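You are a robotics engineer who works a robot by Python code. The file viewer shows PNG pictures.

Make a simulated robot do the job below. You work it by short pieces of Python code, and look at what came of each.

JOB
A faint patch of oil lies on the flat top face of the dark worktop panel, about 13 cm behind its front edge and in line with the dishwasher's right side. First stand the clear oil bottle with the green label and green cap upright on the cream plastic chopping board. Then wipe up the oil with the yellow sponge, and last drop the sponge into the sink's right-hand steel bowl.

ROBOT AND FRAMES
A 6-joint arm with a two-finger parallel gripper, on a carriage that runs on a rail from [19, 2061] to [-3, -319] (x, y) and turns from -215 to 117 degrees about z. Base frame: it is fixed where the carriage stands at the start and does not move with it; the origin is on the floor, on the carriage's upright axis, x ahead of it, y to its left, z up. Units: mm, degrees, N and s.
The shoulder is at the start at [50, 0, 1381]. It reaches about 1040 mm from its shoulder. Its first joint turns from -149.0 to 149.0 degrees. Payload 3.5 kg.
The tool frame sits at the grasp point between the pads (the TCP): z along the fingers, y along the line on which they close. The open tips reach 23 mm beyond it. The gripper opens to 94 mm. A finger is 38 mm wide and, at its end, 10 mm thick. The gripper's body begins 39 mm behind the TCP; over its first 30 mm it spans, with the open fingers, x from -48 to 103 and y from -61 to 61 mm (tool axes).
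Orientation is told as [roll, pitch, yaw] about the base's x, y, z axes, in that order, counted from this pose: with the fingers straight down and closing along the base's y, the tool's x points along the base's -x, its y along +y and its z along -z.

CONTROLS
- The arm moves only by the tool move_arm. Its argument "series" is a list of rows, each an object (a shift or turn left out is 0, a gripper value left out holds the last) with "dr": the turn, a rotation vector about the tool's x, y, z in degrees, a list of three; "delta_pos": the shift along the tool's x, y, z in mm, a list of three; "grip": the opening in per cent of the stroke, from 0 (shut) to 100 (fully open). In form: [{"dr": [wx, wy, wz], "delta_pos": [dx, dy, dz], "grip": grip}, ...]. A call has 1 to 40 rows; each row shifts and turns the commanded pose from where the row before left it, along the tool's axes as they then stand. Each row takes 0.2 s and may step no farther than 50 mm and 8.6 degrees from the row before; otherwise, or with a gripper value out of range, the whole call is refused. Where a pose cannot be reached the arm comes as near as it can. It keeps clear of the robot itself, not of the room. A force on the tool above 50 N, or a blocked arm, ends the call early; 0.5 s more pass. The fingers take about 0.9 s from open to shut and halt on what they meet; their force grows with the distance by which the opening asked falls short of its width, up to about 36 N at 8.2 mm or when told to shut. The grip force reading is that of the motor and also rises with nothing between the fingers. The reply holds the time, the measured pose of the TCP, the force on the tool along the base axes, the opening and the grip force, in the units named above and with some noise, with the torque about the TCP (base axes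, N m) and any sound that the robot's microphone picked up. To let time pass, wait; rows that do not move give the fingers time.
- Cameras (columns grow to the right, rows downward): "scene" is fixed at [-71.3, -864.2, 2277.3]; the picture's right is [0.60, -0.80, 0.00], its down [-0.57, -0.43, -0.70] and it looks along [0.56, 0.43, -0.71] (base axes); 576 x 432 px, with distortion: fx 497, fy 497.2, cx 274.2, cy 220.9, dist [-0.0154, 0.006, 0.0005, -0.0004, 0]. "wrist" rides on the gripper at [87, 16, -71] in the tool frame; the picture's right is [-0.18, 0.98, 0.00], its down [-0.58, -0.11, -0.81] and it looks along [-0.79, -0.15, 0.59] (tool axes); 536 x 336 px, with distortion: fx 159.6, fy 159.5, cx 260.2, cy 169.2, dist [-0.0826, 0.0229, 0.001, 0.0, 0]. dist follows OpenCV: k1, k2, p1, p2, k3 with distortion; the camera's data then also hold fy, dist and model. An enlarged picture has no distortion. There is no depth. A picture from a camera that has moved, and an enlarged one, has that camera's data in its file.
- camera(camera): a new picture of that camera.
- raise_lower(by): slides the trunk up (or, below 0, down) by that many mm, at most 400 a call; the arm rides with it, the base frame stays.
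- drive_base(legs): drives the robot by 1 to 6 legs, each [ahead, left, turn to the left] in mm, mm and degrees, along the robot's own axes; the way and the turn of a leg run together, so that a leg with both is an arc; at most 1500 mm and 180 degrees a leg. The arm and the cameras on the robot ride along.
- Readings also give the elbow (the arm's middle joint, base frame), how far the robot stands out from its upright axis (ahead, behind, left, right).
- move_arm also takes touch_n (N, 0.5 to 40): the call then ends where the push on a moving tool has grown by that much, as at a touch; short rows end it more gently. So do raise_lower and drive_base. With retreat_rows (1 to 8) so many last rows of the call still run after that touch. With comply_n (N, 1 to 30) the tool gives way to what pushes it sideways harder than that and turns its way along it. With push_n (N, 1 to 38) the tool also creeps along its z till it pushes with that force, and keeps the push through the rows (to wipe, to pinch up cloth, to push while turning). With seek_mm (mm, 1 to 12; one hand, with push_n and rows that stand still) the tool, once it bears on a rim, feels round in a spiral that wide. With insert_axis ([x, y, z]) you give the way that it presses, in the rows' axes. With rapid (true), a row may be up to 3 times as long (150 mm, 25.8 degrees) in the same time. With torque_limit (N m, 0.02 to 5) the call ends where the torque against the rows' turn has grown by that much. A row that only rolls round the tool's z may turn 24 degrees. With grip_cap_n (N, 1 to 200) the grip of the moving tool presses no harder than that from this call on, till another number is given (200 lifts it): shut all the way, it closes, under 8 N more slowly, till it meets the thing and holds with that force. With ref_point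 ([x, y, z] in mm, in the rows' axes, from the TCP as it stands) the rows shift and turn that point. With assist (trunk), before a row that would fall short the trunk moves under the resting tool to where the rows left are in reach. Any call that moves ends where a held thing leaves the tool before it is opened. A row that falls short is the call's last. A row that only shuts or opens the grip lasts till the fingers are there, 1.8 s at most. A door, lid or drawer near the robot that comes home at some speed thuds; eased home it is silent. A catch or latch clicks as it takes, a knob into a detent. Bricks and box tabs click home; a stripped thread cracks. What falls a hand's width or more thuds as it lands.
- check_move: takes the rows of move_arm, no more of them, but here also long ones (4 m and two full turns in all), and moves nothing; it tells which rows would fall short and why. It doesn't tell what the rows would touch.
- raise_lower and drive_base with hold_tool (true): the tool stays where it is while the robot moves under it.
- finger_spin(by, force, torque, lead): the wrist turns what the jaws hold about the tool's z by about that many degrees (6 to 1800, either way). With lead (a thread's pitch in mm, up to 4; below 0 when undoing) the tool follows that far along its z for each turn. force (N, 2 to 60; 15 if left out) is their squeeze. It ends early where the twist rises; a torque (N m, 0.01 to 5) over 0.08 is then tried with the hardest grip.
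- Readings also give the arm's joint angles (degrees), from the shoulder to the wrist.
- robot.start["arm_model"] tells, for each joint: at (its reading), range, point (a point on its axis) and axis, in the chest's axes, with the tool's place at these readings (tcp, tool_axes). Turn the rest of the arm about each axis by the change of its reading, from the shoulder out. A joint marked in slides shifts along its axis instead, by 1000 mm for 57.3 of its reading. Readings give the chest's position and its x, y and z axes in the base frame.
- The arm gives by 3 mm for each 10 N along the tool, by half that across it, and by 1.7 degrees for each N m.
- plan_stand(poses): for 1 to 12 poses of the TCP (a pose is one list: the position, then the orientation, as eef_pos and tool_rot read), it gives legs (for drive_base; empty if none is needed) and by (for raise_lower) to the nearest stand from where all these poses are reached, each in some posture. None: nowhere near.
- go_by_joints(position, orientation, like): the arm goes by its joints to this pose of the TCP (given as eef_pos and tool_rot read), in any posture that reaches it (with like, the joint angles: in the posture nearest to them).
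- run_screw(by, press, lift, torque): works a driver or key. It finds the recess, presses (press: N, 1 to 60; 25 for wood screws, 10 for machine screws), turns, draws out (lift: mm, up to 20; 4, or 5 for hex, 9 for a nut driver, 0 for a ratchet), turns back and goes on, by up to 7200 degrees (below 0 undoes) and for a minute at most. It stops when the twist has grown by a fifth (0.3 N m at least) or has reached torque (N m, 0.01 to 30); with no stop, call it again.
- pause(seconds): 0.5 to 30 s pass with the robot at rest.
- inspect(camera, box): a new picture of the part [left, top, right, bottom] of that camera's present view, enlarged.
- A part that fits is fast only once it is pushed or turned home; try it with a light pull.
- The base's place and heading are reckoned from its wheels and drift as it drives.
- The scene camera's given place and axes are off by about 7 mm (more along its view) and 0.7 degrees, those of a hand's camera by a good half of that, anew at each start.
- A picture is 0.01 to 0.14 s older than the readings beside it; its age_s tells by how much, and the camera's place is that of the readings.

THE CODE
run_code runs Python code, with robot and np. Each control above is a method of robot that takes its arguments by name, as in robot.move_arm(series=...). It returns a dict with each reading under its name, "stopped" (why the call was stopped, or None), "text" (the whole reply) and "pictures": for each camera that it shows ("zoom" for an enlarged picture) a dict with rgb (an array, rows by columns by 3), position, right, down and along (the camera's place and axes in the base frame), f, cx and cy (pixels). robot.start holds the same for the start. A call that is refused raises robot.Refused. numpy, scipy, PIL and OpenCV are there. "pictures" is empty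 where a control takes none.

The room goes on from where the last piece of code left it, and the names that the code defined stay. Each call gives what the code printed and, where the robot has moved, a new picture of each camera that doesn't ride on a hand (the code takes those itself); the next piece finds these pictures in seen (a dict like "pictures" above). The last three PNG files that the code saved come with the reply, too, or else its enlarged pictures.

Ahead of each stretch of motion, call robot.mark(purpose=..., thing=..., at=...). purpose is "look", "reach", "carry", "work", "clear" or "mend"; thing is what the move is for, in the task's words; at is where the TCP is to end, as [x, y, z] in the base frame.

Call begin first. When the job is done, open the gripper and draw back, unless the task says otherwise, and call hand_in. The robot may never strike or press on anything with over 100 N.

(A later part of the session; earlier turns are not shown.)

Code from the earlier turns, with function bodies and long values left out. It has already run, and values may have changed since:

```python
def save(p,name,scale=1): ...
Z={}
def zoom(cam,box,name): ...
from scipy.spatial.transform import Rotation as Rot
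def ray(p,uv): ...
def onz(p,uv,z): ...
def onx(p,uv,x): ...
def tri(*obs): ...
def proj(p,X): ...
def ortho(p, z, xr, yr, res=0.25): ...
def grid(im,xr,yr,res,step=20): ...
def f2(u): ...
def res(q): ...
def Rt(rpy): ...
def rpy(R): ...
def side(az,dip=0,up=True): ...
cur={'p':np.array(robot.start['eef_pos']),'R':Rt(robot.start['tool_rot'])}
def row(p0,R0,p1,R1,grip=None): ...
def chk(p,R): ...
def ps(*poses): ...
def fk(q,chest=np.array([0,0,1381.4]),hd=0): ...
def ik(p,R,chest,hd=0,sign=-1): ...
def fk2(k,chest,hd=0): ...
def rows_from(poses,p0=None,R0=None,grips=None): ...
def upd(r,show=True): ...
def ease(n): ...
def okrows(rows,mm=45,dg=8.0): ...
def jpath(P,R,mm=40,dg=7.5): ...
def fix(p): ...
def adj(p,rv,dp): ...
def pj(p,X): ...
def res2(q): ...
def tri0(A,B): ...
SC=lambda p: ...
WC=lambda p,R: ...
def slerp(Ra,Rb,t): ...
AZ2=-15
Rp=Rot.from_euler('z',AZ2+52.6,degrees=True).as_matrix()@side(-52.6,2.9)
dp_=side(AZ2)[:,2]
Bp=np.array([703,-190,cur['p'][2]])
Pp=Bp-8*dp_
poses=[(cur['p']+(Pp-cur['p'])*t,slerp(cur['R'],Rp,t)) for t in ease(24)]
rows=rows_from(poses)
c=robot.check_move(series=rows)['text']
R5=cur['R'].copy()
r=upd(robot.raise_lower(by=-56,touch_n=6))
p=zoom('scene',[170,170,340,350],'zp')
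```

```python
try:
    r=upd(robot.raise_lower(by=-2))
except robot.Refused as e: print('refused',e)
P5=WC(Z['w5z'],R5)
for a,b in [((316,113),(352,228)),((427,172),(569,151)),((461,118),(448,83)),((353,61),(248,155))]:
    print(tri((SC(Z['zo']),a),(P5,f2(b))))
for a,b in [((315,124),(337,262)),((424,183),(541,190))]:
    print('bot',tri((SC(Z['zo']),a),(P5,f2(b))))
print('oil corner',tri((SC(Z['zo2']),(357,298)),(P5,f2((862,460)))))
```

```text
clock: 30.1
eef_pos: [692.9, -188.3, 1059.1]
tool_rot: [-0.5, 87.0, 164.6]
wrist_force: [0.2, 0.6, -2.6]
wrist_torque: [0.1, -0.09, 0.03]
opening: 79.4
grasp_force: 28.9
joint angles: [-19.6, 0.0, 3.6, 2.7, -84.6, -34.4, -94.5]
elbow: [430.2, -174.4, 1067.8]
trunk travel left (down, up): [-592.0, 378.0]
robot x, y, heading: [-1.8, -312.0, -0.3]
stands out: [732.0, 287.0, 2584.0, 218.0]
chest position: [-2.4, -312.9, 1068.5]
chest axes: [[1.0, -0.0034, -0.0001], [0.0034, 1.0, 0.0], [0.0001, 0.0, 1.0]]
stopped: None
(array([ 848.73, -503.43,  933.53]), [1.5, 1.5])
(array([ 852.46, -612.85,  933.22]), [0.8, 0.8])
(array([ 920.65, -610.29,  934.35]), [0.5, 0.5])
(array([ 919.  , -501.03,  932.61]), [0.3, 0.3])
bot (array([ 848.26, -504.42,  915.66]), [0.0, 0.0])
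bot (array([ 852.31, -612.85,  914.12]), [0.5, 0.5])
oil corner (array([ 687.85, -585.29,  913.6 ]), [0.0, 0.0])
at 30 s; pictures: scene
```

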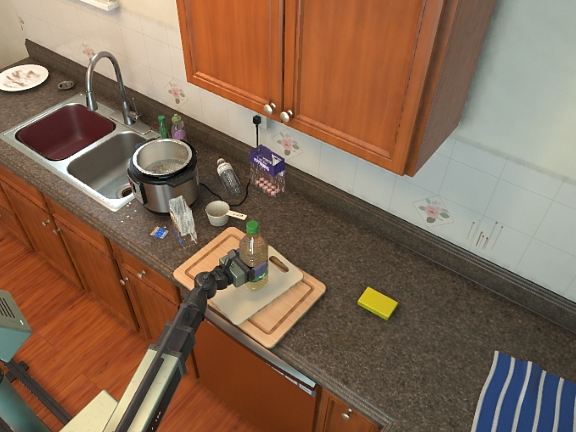

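```python
back=cur['p']-98*dp_
poses=[(cur['p']+(back-cur['p'])*t,cur['R']) for t in ease(7)]
rows=[{'grip':100}]+rows_from(poses)
c=robot.check_move(series=rows)['text'];print(c,ik(back,cur['R'],cur['ch'],cur['hd']))
if c.startswith('every'):
    robot.mark(purpose='clear',thing='clear oil bottle',at=[float(v) for v in back])
    r=upd(robot.move_arm(series=rows))
    w6=robot.camera(camera='wrist')['pictures']['wrist'];save(w6,'w6.png',2);R6=cur['R'].copy()
    p=zoom('wrist',[330,40,500,160],'w6z');save(p,'w6z.png',2)
    p=zoom('scene',[170,190,340,370],'zp');save(p,'zp.png',2)
```

```text
every row is in reach [ -26.99  430.94  -85.5   -41.79  -93.34 1068.1 ]
clock: 33.6
eef_pos: [600.9, -162.0, 1058.6]
tool_rot: [2.6, 86.7, 167.6]
wrist_force: [-0.5, 0.3, 0.2]
wrist_torque: [0.0, 0.02, 0.0]
opening: 93.8
grasp_force: 0.0
joint angles: [-26.8, 0.0, 1.4, 0.5, -85.0, -41.7, -93.9]
elbow: [345.9, -165.2, 1068.9]
joints allow a turn about the tool's z of: [260.0, -70.0]
trunk travel left (down, up): [-593.0, 377.0]
robot x, y, heading: [-1.8, -312.0, -0.3]
stands out: [641.0, 287.0, 2584.0, 218.0]
chest position: [-2.4, -312.9, 1068.3]
chest axes: [[1.0, -0.0034, -0.0001], [0.0034, 1.0, 0.0], [0.0001, 0.0, 1.0]]
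stopped: None
w6z (332, 536, 3) {'position': array([ 533. , -161.4, 1149.7]), 'right': array([-0.26, -0.95, -0.18]), 'down': array([-0.78,  0.32, -0.53]), 'along': array([ 0.56,  0.  , -0.83]), 'f': 404.7, 'cx': -145.9, 'cy': 355.5, 'age_s': 0.045}
zp (435, 576, 3) {'position': array([ -71.3, -864.2, 2277.3]), 'right': array([ 0.6, -0.8,  0. ]), 'down': array([-0.57, -0.43, -0.7 ]), 'along': array([ 0.56,  0.43, -0.71]), 'f': 1200.2, 'cx': 334.3, 'cy': 74.6, 'age_s': 0.095}
at 34 s; pictures: scene, w6.png, w6z.png, zp.png
```

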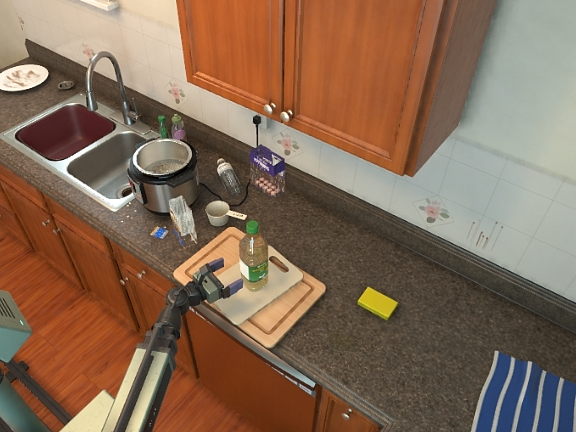

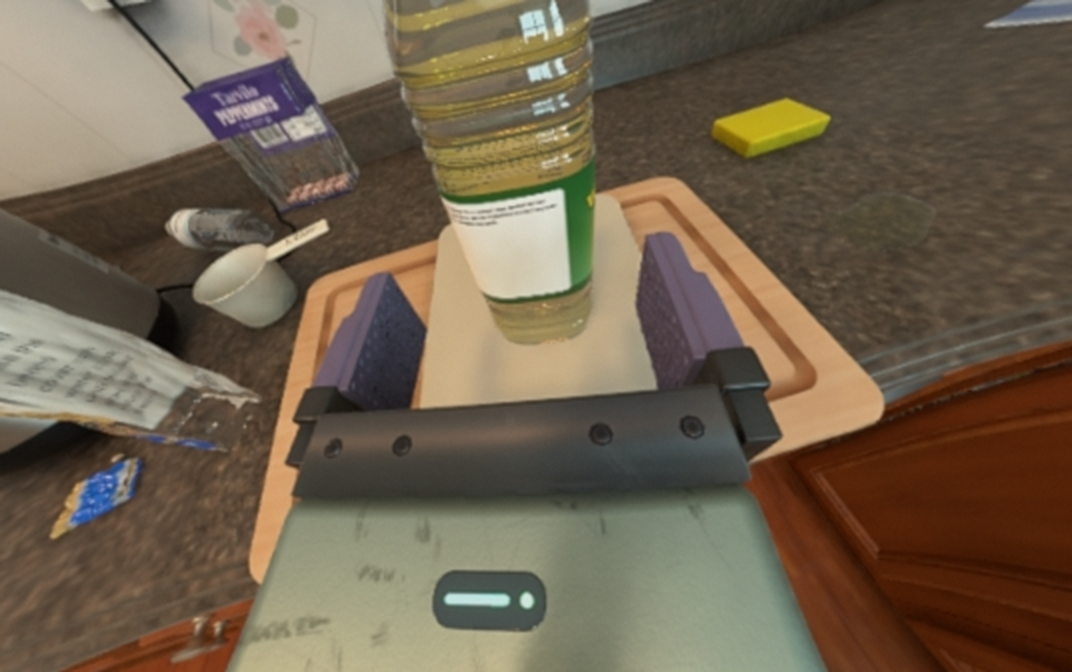

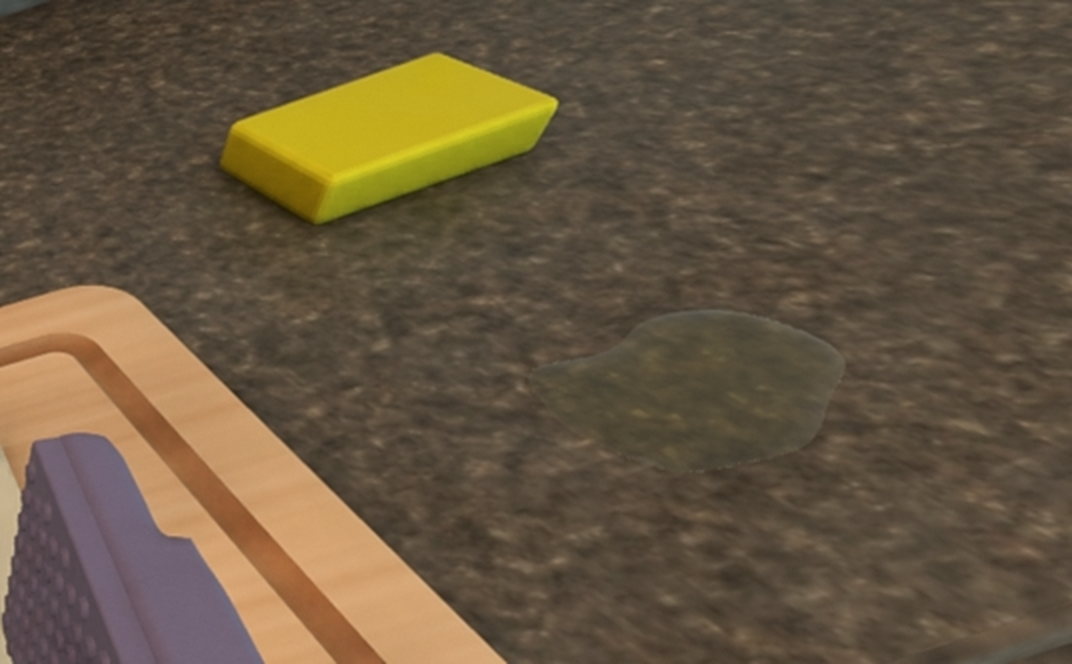

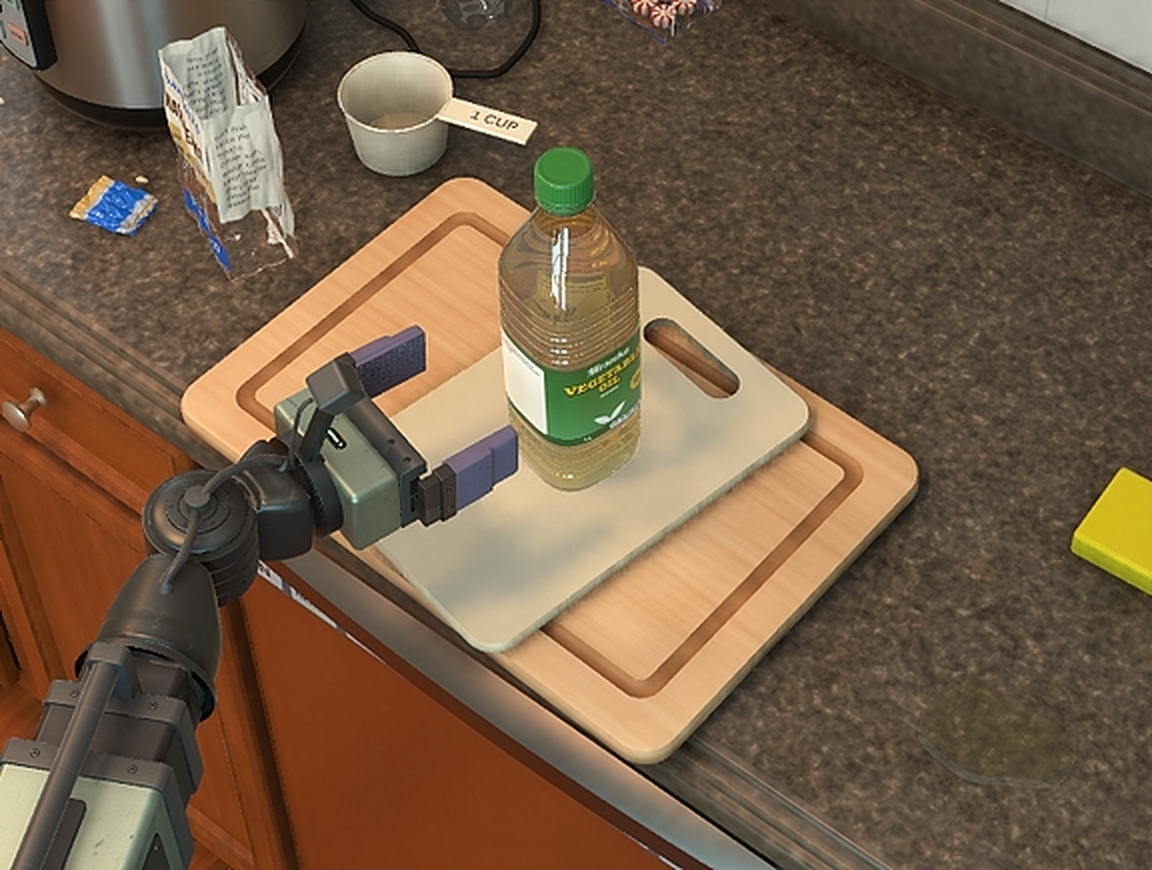

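```python
P6=WC(Z['w6z'],R6)
for a,b,c in [((316,113),(352,228),(331,179)),((427,172),(569,151),(559,100)),((461,118),(448,83),(437,52)),((353,61),(248,155),(231,126))]:
    print(tri((SC(Z['zo']),a),(P5,f2(b)),(P6,f2(c))))
oil5=[(552,455),(635,430),(690,393),(770,400),(862,460),(845,545),(800,575),(715,586),(600,530)]
OIL=np.array([onz(P5,f2(u),914) for u in oil5]);print(OIL)
BOT=np.array([702,-190.])
GP=np.array([[x,y,z] for x in(-19,19) for y in(-61,61) for z in(23,-39)]+[[x,y,z] for x in(-48,48) for y in(-62,62) for z in(-45,-95)]+[[105,y,z] for y in(0,32) for z in(-55,-90)])
def clear(poses):
    m=[];zz=[]
    for P,R in poses:
        Q=P+GP@R.T;m.append(np.min(np.linalg.norm(Q[:,:2]-BOT,axis=1))-46);zz.append(Q[:,2].min())
    return np.array(m),np.array(zz)
Rs=Rt([0,0,92]);Ps=np.array([883.5,-556,998.])
k0=ik(cur['p'],cur['R'],cur['ch'],cur['hd']);k0[5]=1170
k1=ik(Ps,Rs,cur['ch'],cur['hd']);print(k0,k1)
def sm(t,a,b): 
    u=np.clip((t-a)/(b-a),0,1);return .5-.5*np.cos(np.pi*u)
def swing(k0,k1,n):
    return [fk2(k0+(k1-k0)*np.array([sm(t,0.02,.95),sm(t,.2,1),sm(t,0,1),sm(t,0,.6),sm(t,0,1),0]),cur['ch'],cur['hd']) for t in np.linspace(0,1,n+1)[1:]]
poses=swing(k0,k1,22);print(clear(poses))
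p0,R0_=fk2(k0,cur['ch'],cur['hd']);rows=rows_from(poses,p0,R0_)
print([ (round(np.linalg.norm(r['delta_pos'])),round(np.linalg.norm(r['dr']),1)) for r in rows])
print(np.array([p for p,_ in poses])[::2])
print(robot.check_move(series=rows)['text'])
```

```text
(array([ 848.88, -503.37,  933.36]), [1.5, 1.4, 0.2])
(array([ 852.07, -613.03,  933.23]), [0.5, 1.1, 0.7])
(array([ 920.42, -610.54,  933.84]), [0.2, 1.0, 1.1])
(array([ 918.56, -501.4 ,  932.28]), [0.4, 1.0, 1.3])
[[ 725.9  -501.25  914.  ]
 [ 724.84 -534.54  914.  ]
 [ 731.92 -564.61  914.  ]
 [ 719.18 -584.07  914.  ]
 [ 687.8  -584.78  914.  ]
 [ 663.38 -549.85  914.  ]
 [ 659.06 -528.58  914.  ]
 [ 664.15 -503.28  914.  ]
 [ 693.66 -489.9   914.  ]]
[ -26.97  433.98  -85.06  -41.89  -93.83 1170.  ] [  16.01  870.49    0.    -90.   -108.2  1170.  ]
(array([ 53.03,  42.16,  25.47,  10.96,  13.59,  32.36,  53.91,  57.13,
        50.75,  40.11,  43.41,  63.57,  96.62, 137.13, 164.47, 192.68,
       222.16, 249.28, 271.37, 286.54, 293.56, 295.2 ]), array([1113.99, 1111.14, 1106.41, 1099.93, 1092.04, 1083.28, 1074.42,
       1059.26, 1042.22, 1024.24, 1008.37,  995.37,  985.68,  979.12,
        974.84,  972.54,  971.8 ,  972.11,  972.99,  973.98,  974.73,
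        975.  ]))
[(3, np.float64(0.8)), (11, np.float64(2.8)), (19, np.float64(4.6)), (26, np.float64(6.3)), (31, np.float64(7.6)), (31, np.float64(8.7)), (31, np.float64(9.3)), (29, np.float64(9.6)), (28, np.float64(9.5)), (28, np.float64(9.1)), (30, np.float64(8.4)), (33, np.float64(7.6)), (38, np.float64(6.7)), (41, np.float64(6.1)), (40, np.float64(5.7)), (38, np.float64(5.1)), (35, np.float64(4.5)), (30, np.float64(3.8)), (24, np.float64(3.0)), (17, np.float64(2.1)), (10, np.float64(1.3)), (4, np.float64(0.4))]
[[ 600.53 -164.65 1159.1 ]
 [ 598.6  -193.52 1150.55]
 [ 590.43 -246.57 1131.86]
 [ 588.25 -302.01 1103.82]
 [ 600.29 -348.16 1072.  ]
 [ 632.93 -386.5  1043.45]
 [ 688.22 -425.61 1021.87]
 [ 753.81 -470.06 1007.9 ]
 [ 811.48 -513.69 1000.82]
 [ 854.73 -545.78  998.39]
 [ 879.81 -556.28  998.  ]]
every row is in reach
at 34 s; pictures: scene
```

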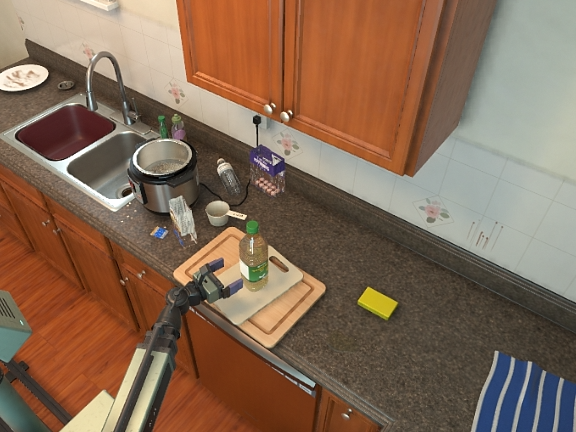

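```python
def swing(k0,k1,n):
    return [fk2(k0+(k1-k0)*np.array([sm(t,0.09,.95),sm(t,.3,1),sm(t,0,1),sm(t,0,.5),sm(t,0,1),0]),cur['ch'],cur['hd']) for t in np.linspace(0,1,n+1)[1:]]
robot.mark(purpose='reach',thing='yellow sponge',at=[884.,-556.,944.])
r=upd(robot.raise_lower(by=100),False)
k0=ik(cur['p'],cur['R'],cur['ch'],cur['hd']);k1=ik(Ps,Rs,cur['ch'],cur['hd']);k1[5]=k0[5];print(k0,k1)
poses=swing(k0,k1,28);m,zz=clear(poses);rows=rows_from(poses);c=robot.check_move(series=rows)['text']
print(m.min(),zz.min(),okrows(rows,48,8.5),c)
if m.min()>22 and okrows(rows,48,8.5):
    r=upd(robot.move_arm(series=rows))
    w7=robot.camera(camera='wrist')['pictures']['wrist'];save(w7,'w7.png',2);R7=cur['R'].copy()
    p=zoom('wrist',[160,60,370,205],'w7z');save(p,'w7z.png',2)
    p=zoom('scene',[330,240,440,340],'zp');save(p,'zp.png',2)
```

```text
[ -26.65  433.89  -85.03  -41.57  -93.87 1166.99] [  16.04  871.54    0.    -90.   -108.23 1166.99]
20.07166832652615 968.7868974521143 True every row is in reach
at 35 s; pictures: scene
```

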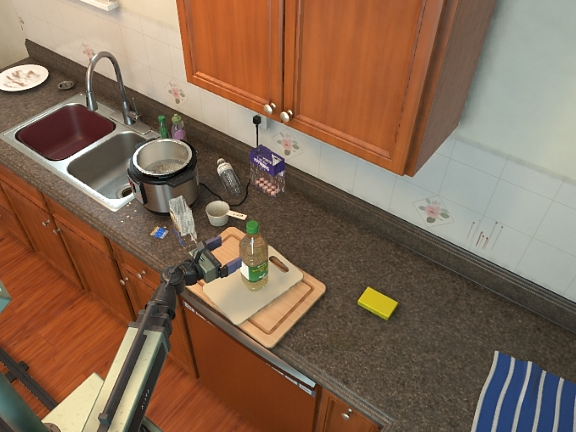

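```python
r=upd(robot.move_arm(series=rows))
w7=robot.camera(camera='wrist')['pictures']['wrist'];save(w7,'w7.png',2);R7=cur['R'].copy()
p=zoom('wrist',[160,60,370,205],'w7z');save(p,'w7z.png',2)
p=zoom('scene',[330,240,440,340],'zp');save(p,'zp.png',2)
```

```text
clock: 41.1
eef_pos: [882.7, -556.9, 995.6]
tool_rot: [0.1, 0.2, 92.1]
wrist_force: [0.0, 0.1, 0.5]
wrist_torque: [-0.01, -0.01, 0.03]
opening: 93.8
grasp_force: 0.0
joint angles: [16.0, 0.0, 13.6, 13.3, -0.2, -90.0, -108.3]
elbow: [788.6, -525.5, 1169.5]
joints allow a turn about the tool's z of: [280.0, -60.0]
trunk travel left (down, up): [-693.0, 277.0]
robot x, y, heading: [-1.8, -312.0, -0.3]
stands out: [948.0, 287.0, 2584.0, 357.0]
chest position: [-3.3, -312.2, 1168.9]
chest axes: [[1.0, -0.0034, 0.0], [0.0034, 1.0, 0.0], [0.0, 0.0, 1.0]]
stopped: None
w7z (332, 536, 3) {'position': array([ 871. , -642.5, 1067.4]), 'right': array([-0.99,  0.15,  0.  ]), 'down': array([0.09, 0.59, 0.8 ]), 'along': array([ 0.12,  0.8 , -0.59]), 'f': 343.5, 'cx': 256.4, 'cy': 251.6, 'age_s': 0.022}
zp (435, 576, 3) {'position': array([ -71.3, -864.2, 2277.3]), 'right': array([ 0.6, -0.8,  0. ]), 'down': array([-0.57, -0.43, -0.7 ]), 'along': array([ 0.56,  0.43, -0.71]), 'f': 2158.9, 'cx': -194.4, 'cy': -83.2, 'age_s': 0.039}
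at 41 s; pictures: scene, w7.png, w7z.png, zp.png
```

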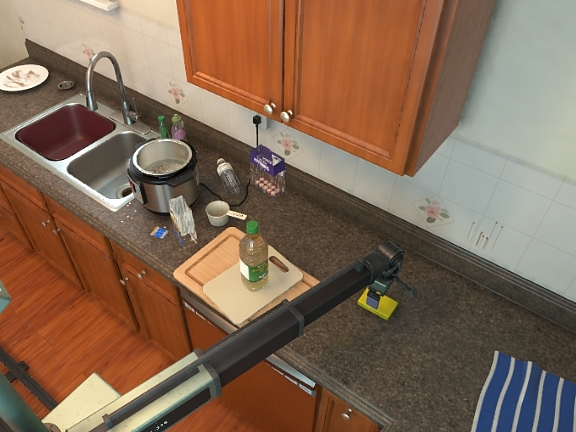

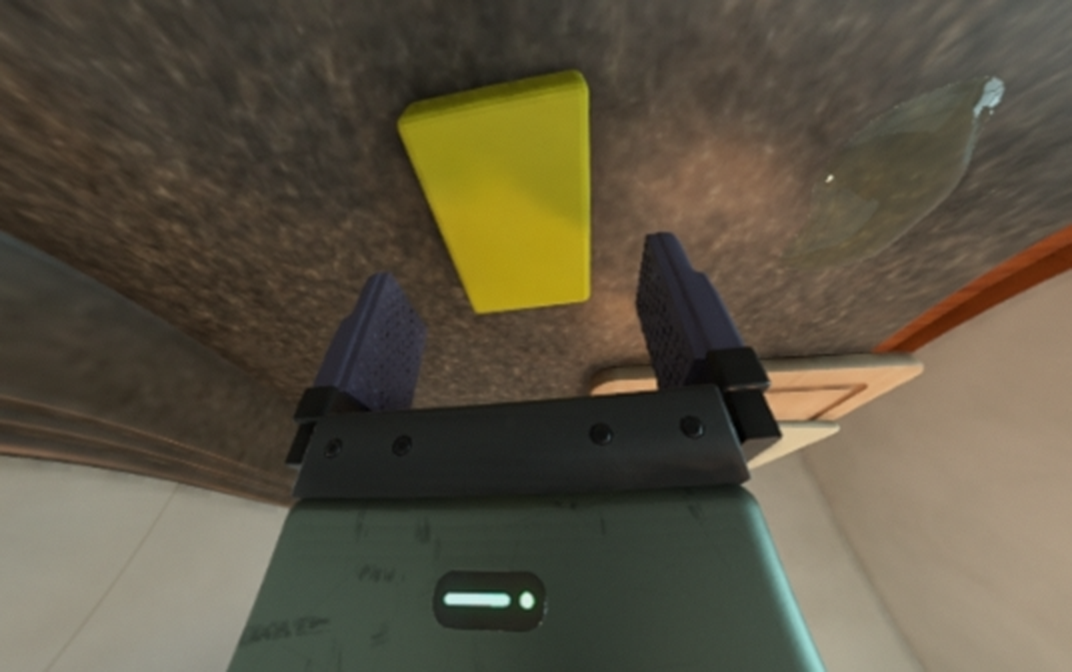

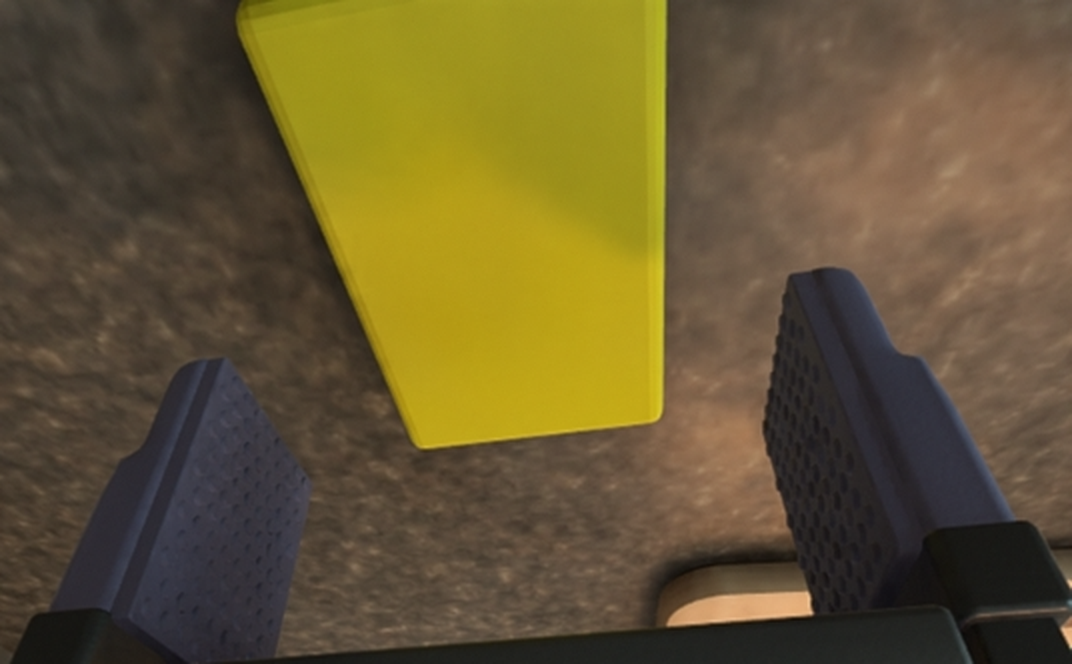

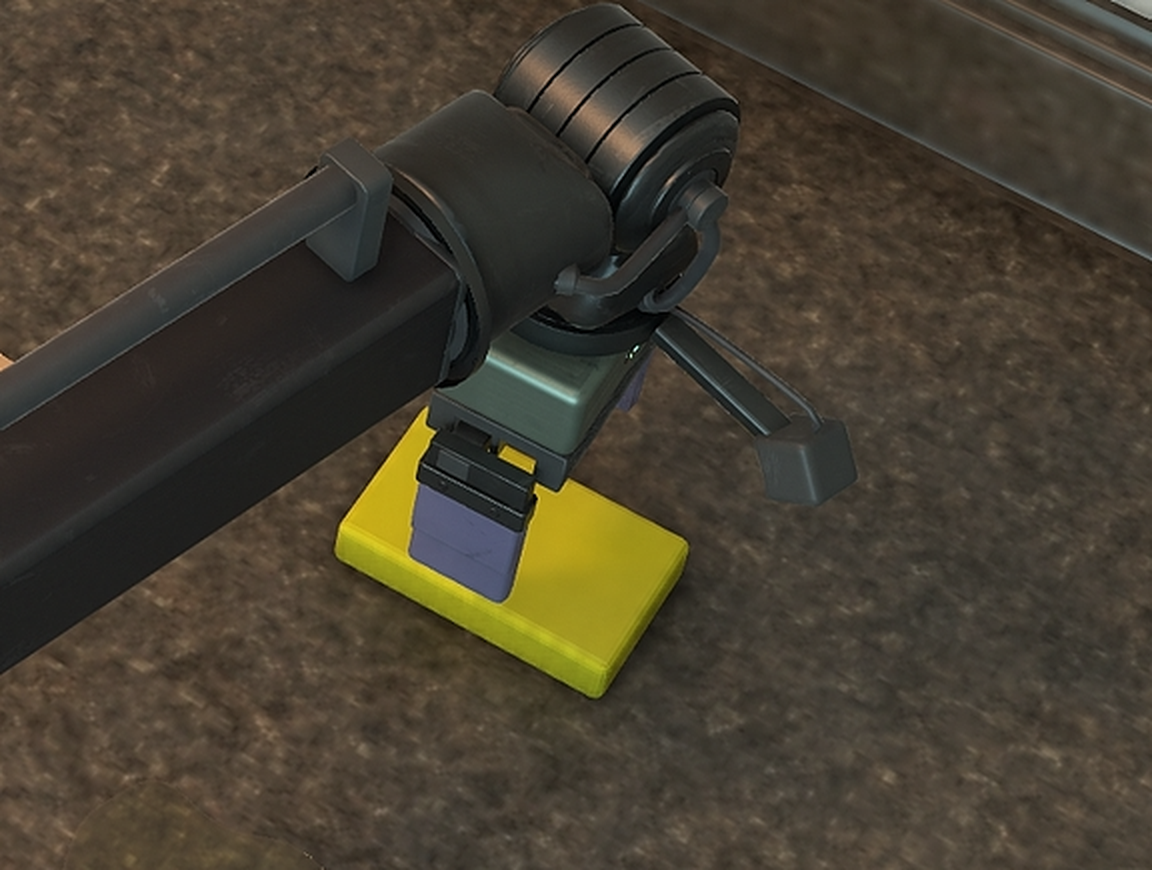

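```python
P7=WC(w7,R7);C=[]
for a,b,c,e in [((316,113),(352,228),(331,179),(590,301)),((427,172),(569,151),(559,100),(589,82)),((461,118),(448,83),(437,52),(397,125)),((353,61),(248,155),(231,126),(475,314))]:
    X,e_=tri((SC(Z['zo']),a),(P5,f2(b)),(P6,f2(c)),(P7,f2(e)));print(X,e_,onz(P7,f2(e),933),onz(w7,f2(e),933));C.append(X)
print(np.mean(C,0))
print('oil',[onz(P7,f2(u),914) for u in [(1003,80),(930,90),(850,135),(810,200),(785,262),(850,260),(930,215),(975,160)]])
print('oil corner',tri((P7,f2((1003,82))),(P5,f2((862,460))),(SC(Z['zo2']),(357,298))))
print('board corner', onz(P7,f2((592,378)),925),onz(P7,f2((922,362)),925))
p=zoom('wrist',[370,20,520,150],'w7o');save(p,'w7o.png',2)
```

```text
[ 848.01 -502.56  934.43] [1.8, 1.5, 0.6, 1.0] [ 847.4  -499.57  933.  ] [ 849.93 -495.07  933.  ]
[ 851.34 -612.74  933.68] [0.3, 1.6, 0.5, 1.1] [ 850.18 -612.72  933.  ] [ 852.13 -607.92  933.  ]
[ 920.82 -610.43  933.93] [0.4, 0.6, 1.5, 1.2] [ 922.37 -609.57  933.  ] [ 924.1  -605.15  933.  ]
[ 918.45 -500.75  933.28] [0.6, 0.4, 2.1, 2.2] [ 920.43 -497.72  933.  ] [ 922.78 -493.55  933.  ]
[ 884.66 -556.62  933.83]
oil [array([ 687.03, -584.29,  914.  ]), array([ 709.82, -586.74,  914.  ]), array([ 729.01, -574.36,  914.  ]), array([ 728.69, -542.86,  914.  ]), array([ 720.43, -499.23,  914.  ]), array([ 677.88, -495.91,  914.  ]), array([ 656.11, -524.57,  914.  ]), array([ 663.93, -553.2 ,  914.  ])]
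oil corner (array([ 687.52, -584.6 ,  914.48]), [0.8, 0.4, 0.9])
board corner [ 841.09 -387.86  925.  ] [ 540.74 -370.08  925.  ]
w7o (332, 536, 3) {'position': array([ 871. , -642.5, 1067.4]), 'right': array([-0.99,  0.15,  0.  ]), 'down': array([0.09, 0.59, 0.8 ]), 'along': array([ 0.12,  0.8 , -0.59]), 'f': 373.8, 'cx': -179.7, 'cy': 378.5, 'age_s': 0.022}
at 41 s; pictures: w7o.png
```

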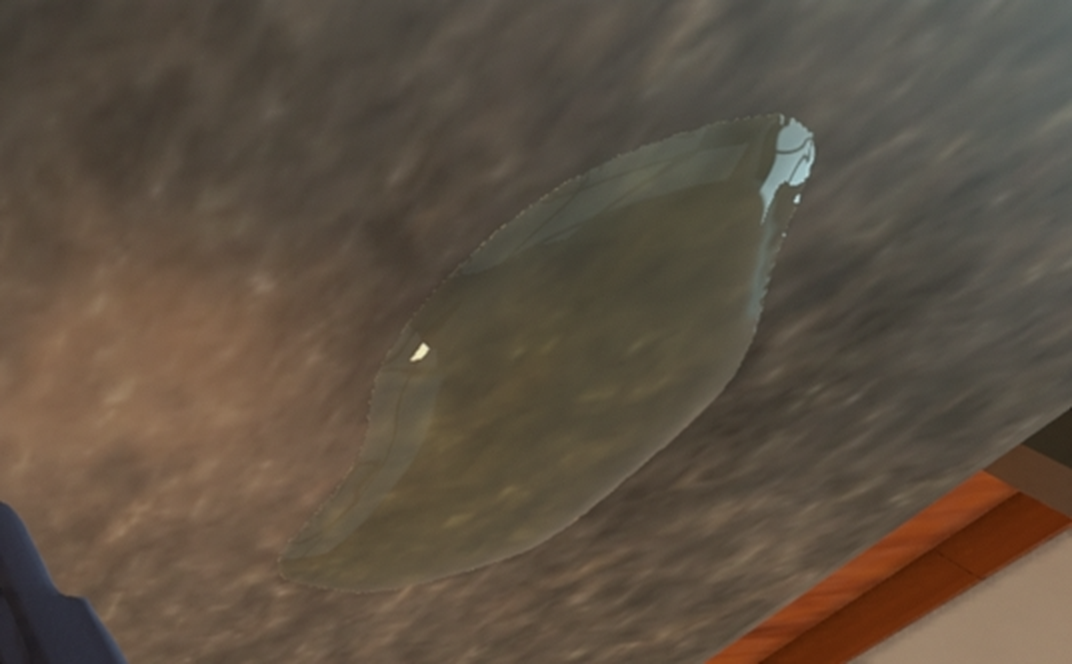

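```python
r=upd(robot.raise_lower(by=-51.5))
if r['stopped'] is None:
    r=upd(robot.move_arm(series=[{'grip':60},{},{}],grip_cap_n=30))
w8=robot.camera(camera='wrist')['pictures']['wrist'];save(w8,'w8.png',2);R8=cur['R'].copy()
p=zoom('scene',[340,265,420,330],'zp');save(p,'zp.png',2)
```

```text
clock: 42.1
eef_pos: [884.0, -556.4, 944.0]
tool_rot: [0.0, 0.2, 92.1]
wrist_force: [-1.2, 0.1, 0.1]
wrist_torque: [0.01, -0.01, 0.02]
opening: 93.8
grasp_force: 0.0
joint angles: [16.0, 0.0, 13.6, 13.3, -0.2, -90.0, -108.3]
elbow: [787.8, -526.5, 1112.5]
trunk travel left (down, up): [-642.0, 328.0]
robot x, y, heading: [-1.8, -312.0, -0.3]
stands out: [949.0, 287.0, 2584.0, 356.0]
chest position: [-2.7, -312.5, 1115.4]
chest axes: [[1.0, -0.0034, -0.0002], [0.0034, 1.0, 0.0], [0.0002, 0.0, 1.0]]
stopped: None
clock: 44.2
eef_pos: [883.0, -555.1, 946.4]
tool_rot: [0.0, 0.2, 92.1]
wrist_force: [-0.5, 1.1, 1.6]
mean force: [0.04, -0.27, 0.57]
wrist_torque: [0.01, -0.01, 0.0]
opening: 56.8
grasp_force: 4.8
joint angles: [16.0, 0.0, 13.6, 13.3, -0.2, -90.0, -108.3]
elbow: [789.6, -528.8, 1118.0]
joints allow a turn about the tool's z of: [280.0, -60.0]
trunk travel left (down, up): [-642.0, 328.0]
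robot x, y, heading: [-1.8, -312.0, -0.3]
stands out: [936.0, 287.0, 2584.0, 356.0]
chest position: [-3.0, -313.9, 1116.6]
chest axes: [[1.0, -0.0034, 0.0001], [0.0034, 1.0, 0.0], [-0.0001, 0.0, 1.0]]
stopped: None
zp (435, 576, 3) {'position': array([ -71.3, -864.2, 2277.3]), 'right': array([ 0.6, -0.8,  0. ]), 'down': array([-0.57, -0.43, -0.7 ]), 'along': array([ 0.56,  0.43, -0.71]), 'f': 3320.1, 'cx': -420.0, 'cy': -294.4, 'age_s': 0.093}
at 44 s; pictures: scene, w8.png, zp.png
```

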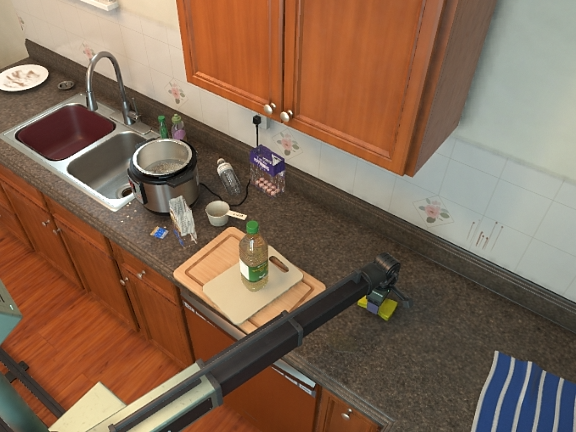

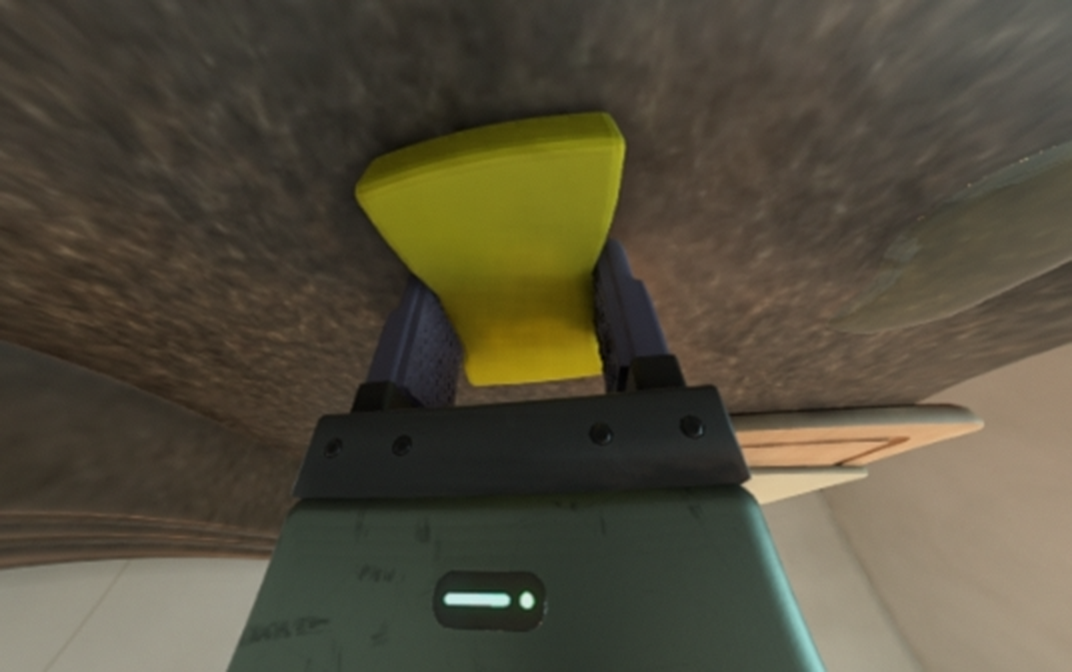

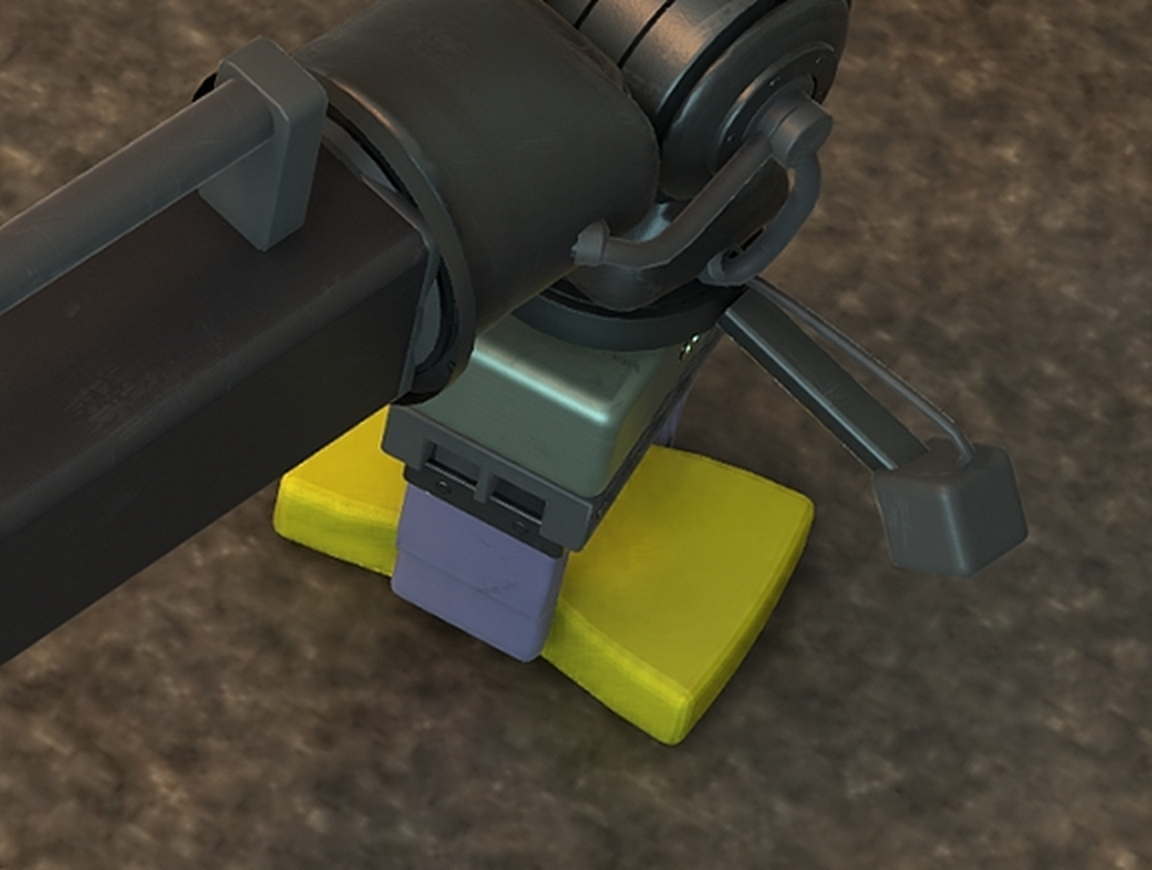

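```python
r=upd(robot.move_arm(series=[{'grip':42},{},{}]))
w8=robot.camera(camera='wrist')['pictures']['wrist'];save(w8,'w8.png',2);R8=cur['R'].copy()
p=zoom('scene',[340,265,420,330],'zp');save(p,'zp.png',2)
```

```text
clock: 46.0
eef_pos: [883.4, -555.5, 945.0]
tool_rot: [0.0, 0.2, 92.2]
wrist_force: [0.1, -0.4, 1.4]
mean force: [-0.07, -0.13, 1.85]
wrist_torque: [0.01, -0.02, 0.0]
opening: 41.9
grasp_force: 7.9
joint angles: [16.0, 0.0, 13.6, 13.3, -0.2, -90.0, -108.3]
elbow: [789.6, -528.8, 1118.0]
joints allow a turn about the tool's z of: [280.0, -60.0]
trunk travel left (down, up): [-642.0, 328.0]
robot x, y, heading: [-1.8, -312.0, -0.3]
stands out: [935.0, 287.0, 2584.0, 356.0]
chest position: [-3.0, -313.9, 1116.5]
chest axes: [[1.0, -0.0034, 0.0001], [0.0034, 1.0, 0.0], [-0.0001, 0.0, 1.0]]
stopped in row 3: the held thing left the tool; the commanded pose is now the measured one
stopped: stopped in row 3: the held thing left the tool; the commanded pose is now the measured one
zp (435, 576, 3) {'position': array([ -71.3, -864.2, 2277.3]), 'right': array([ 0.6, -0.8,  0. ]), 'down': array([-0.57, -0.43, -0.7 ]), 'along': array([ 0.56,  0.43, -0.71]), 'f': 3320.1, 'cx': -420.0, 'cy': -294.4, 'age_s': 0.068}
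at 46 s; pictures: scene, w8.png, zp.png
```

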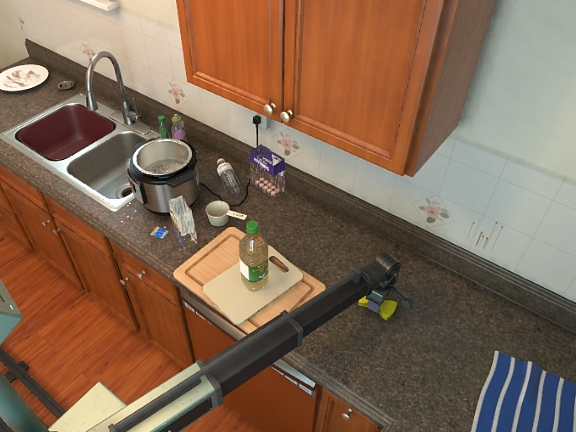

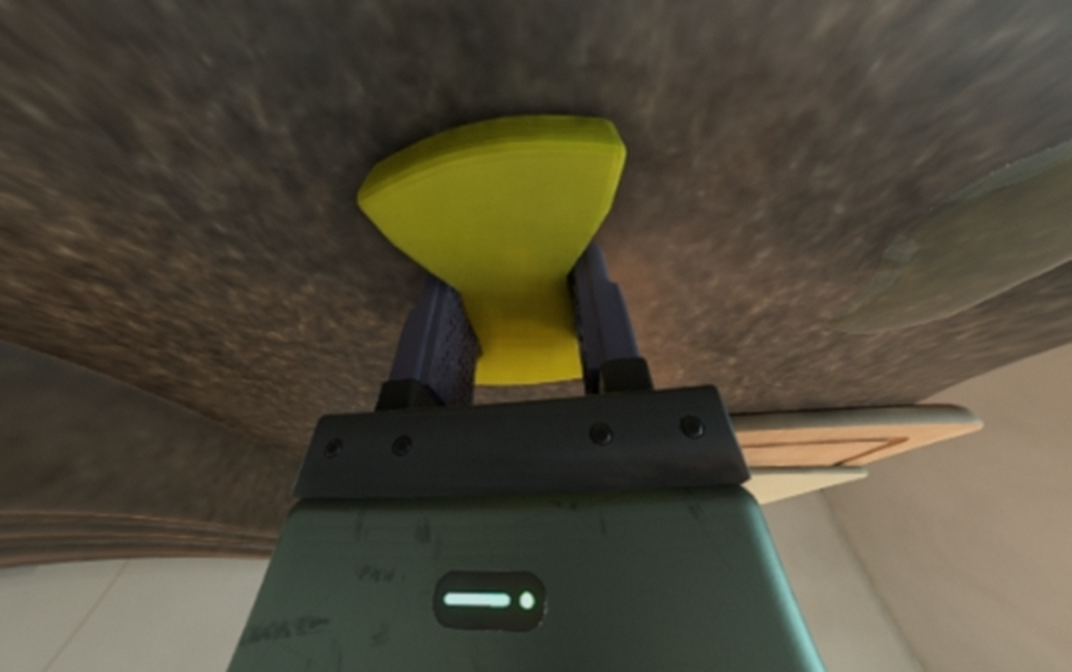

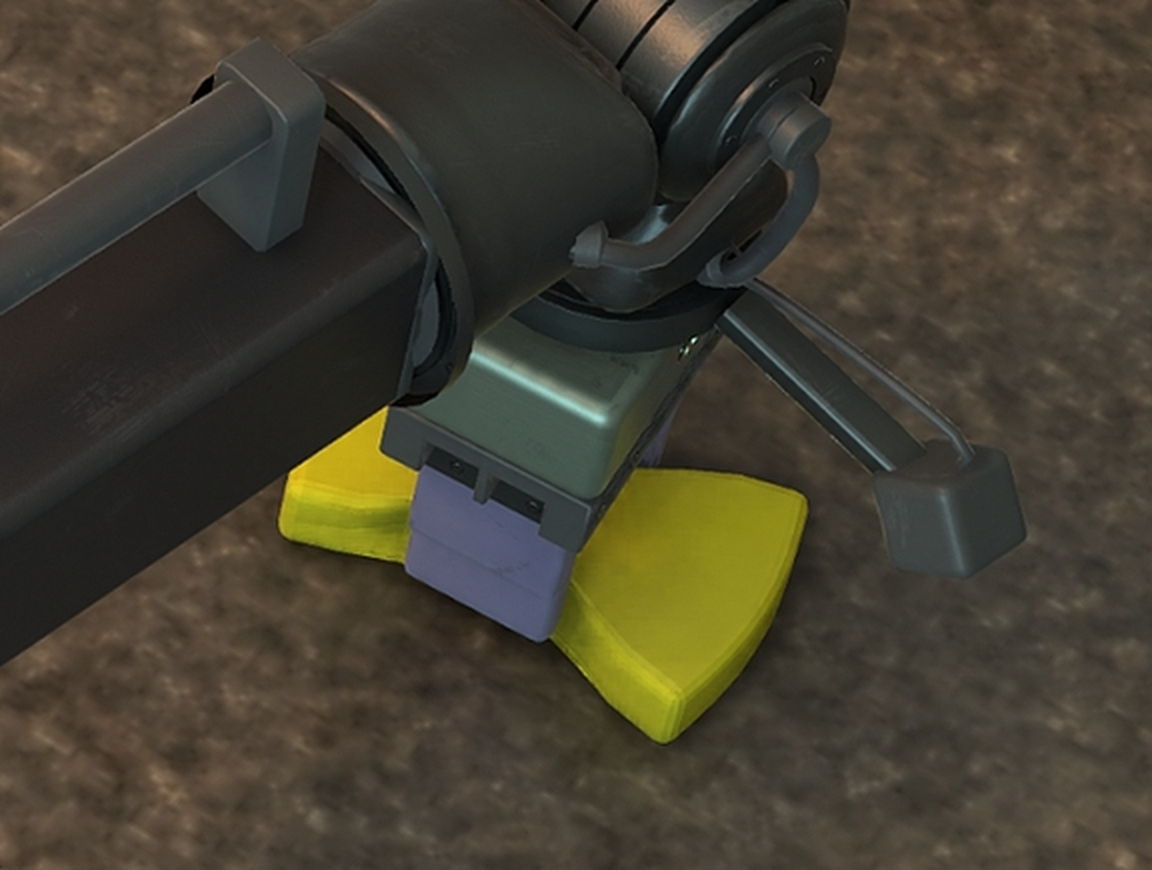

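```python
def flat_rows(pts,p0=None):
    p0=cur['p'][:2] if p0 is None else p0
    Rr=Rt([0,0,rpy(cur['R'])[2]]);out=[]
    for q_ in pts:
        dd=Rr.T@np.array([q_[0]-p0[0],q_[1]-p0[1],0]);out.append({'delta_pos':[float(dd[0]),float(dd[1]),0.]});p0=q_
    return out
n=22;ts=np.linspace(0,1,n+1)[1:]
x0,y0=cur['p'][:2]
pts=[(x0+(632-x0)*sm(t,0,1),y0+(-538-y0)*sm(t,0,.45)) for t in ts]
robot.mark(purpose='work',thing='patch of oil, with the yellow sponge',at=[632.,-538.,942.])
r=upd(robot.move_arm(series=flat_rows(pts),push_n=5))
w9=robot.camera(camera='wrist')['pictures']['wrist'];save(w9,'w9.png',2);R9=cur['R'].copy()
p=zoom('scene',[295,295,395,385],'zp');save(p,'zp.png',2)
```

```text
clock: 47.0
eef_pos: [877.9, -553.5, 944.6]
tool_rot: [0.0, 0.2, 92.2]
wrist_force: [0.8, -0.4, 2.0]
wrist_torque: [-0.02, -0.04, -0.02]
opening: 41.3
grasp_force: 8.8
joint angles: [15.9, 0.0, 13.5, 13.2, -0.2, -89.9, -108.3]
elbow: [783.6, -524.2, 1116.7]
out of reach, approached as far as the arm can: row 2 (row 2: joint 2 at its end (1 is at the shoulder); short by 0.0 mm and 0.0 degrees)
joints allow a turn about the tool's z of: [280.0, -60.0]
trunk travel left (down, up): [-642.0, 328.0]
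robot x, y, heading: [-1.8, -312.0, -0.3]
stands out: [931.0, 287.0, 2584.0, 354.0]
chest position: [-3.0, -313.9, 1116.6]
chest axes: [[1.0, -0.0034, 0.0001], [0.0034, 1.0, 0.0], [-0.0001, 0.0, 1.0]]
stopped: None
zp (435, 576, 3) {'position': array([ -71.3, -864.2, 2277.3]), 'right': array([ 0.6, -0.8,  0. ]), 'down': array([-0.57, -0.43, -0.7 ]), 'along': array([ 0.56,  0.43, -0.71]), 'f': 2394.7, 'cx': -54.1, 'cy': -357.1, 'age_s': 0.065}
at 47 s; pictures: scene, w9.png, zp.png
```

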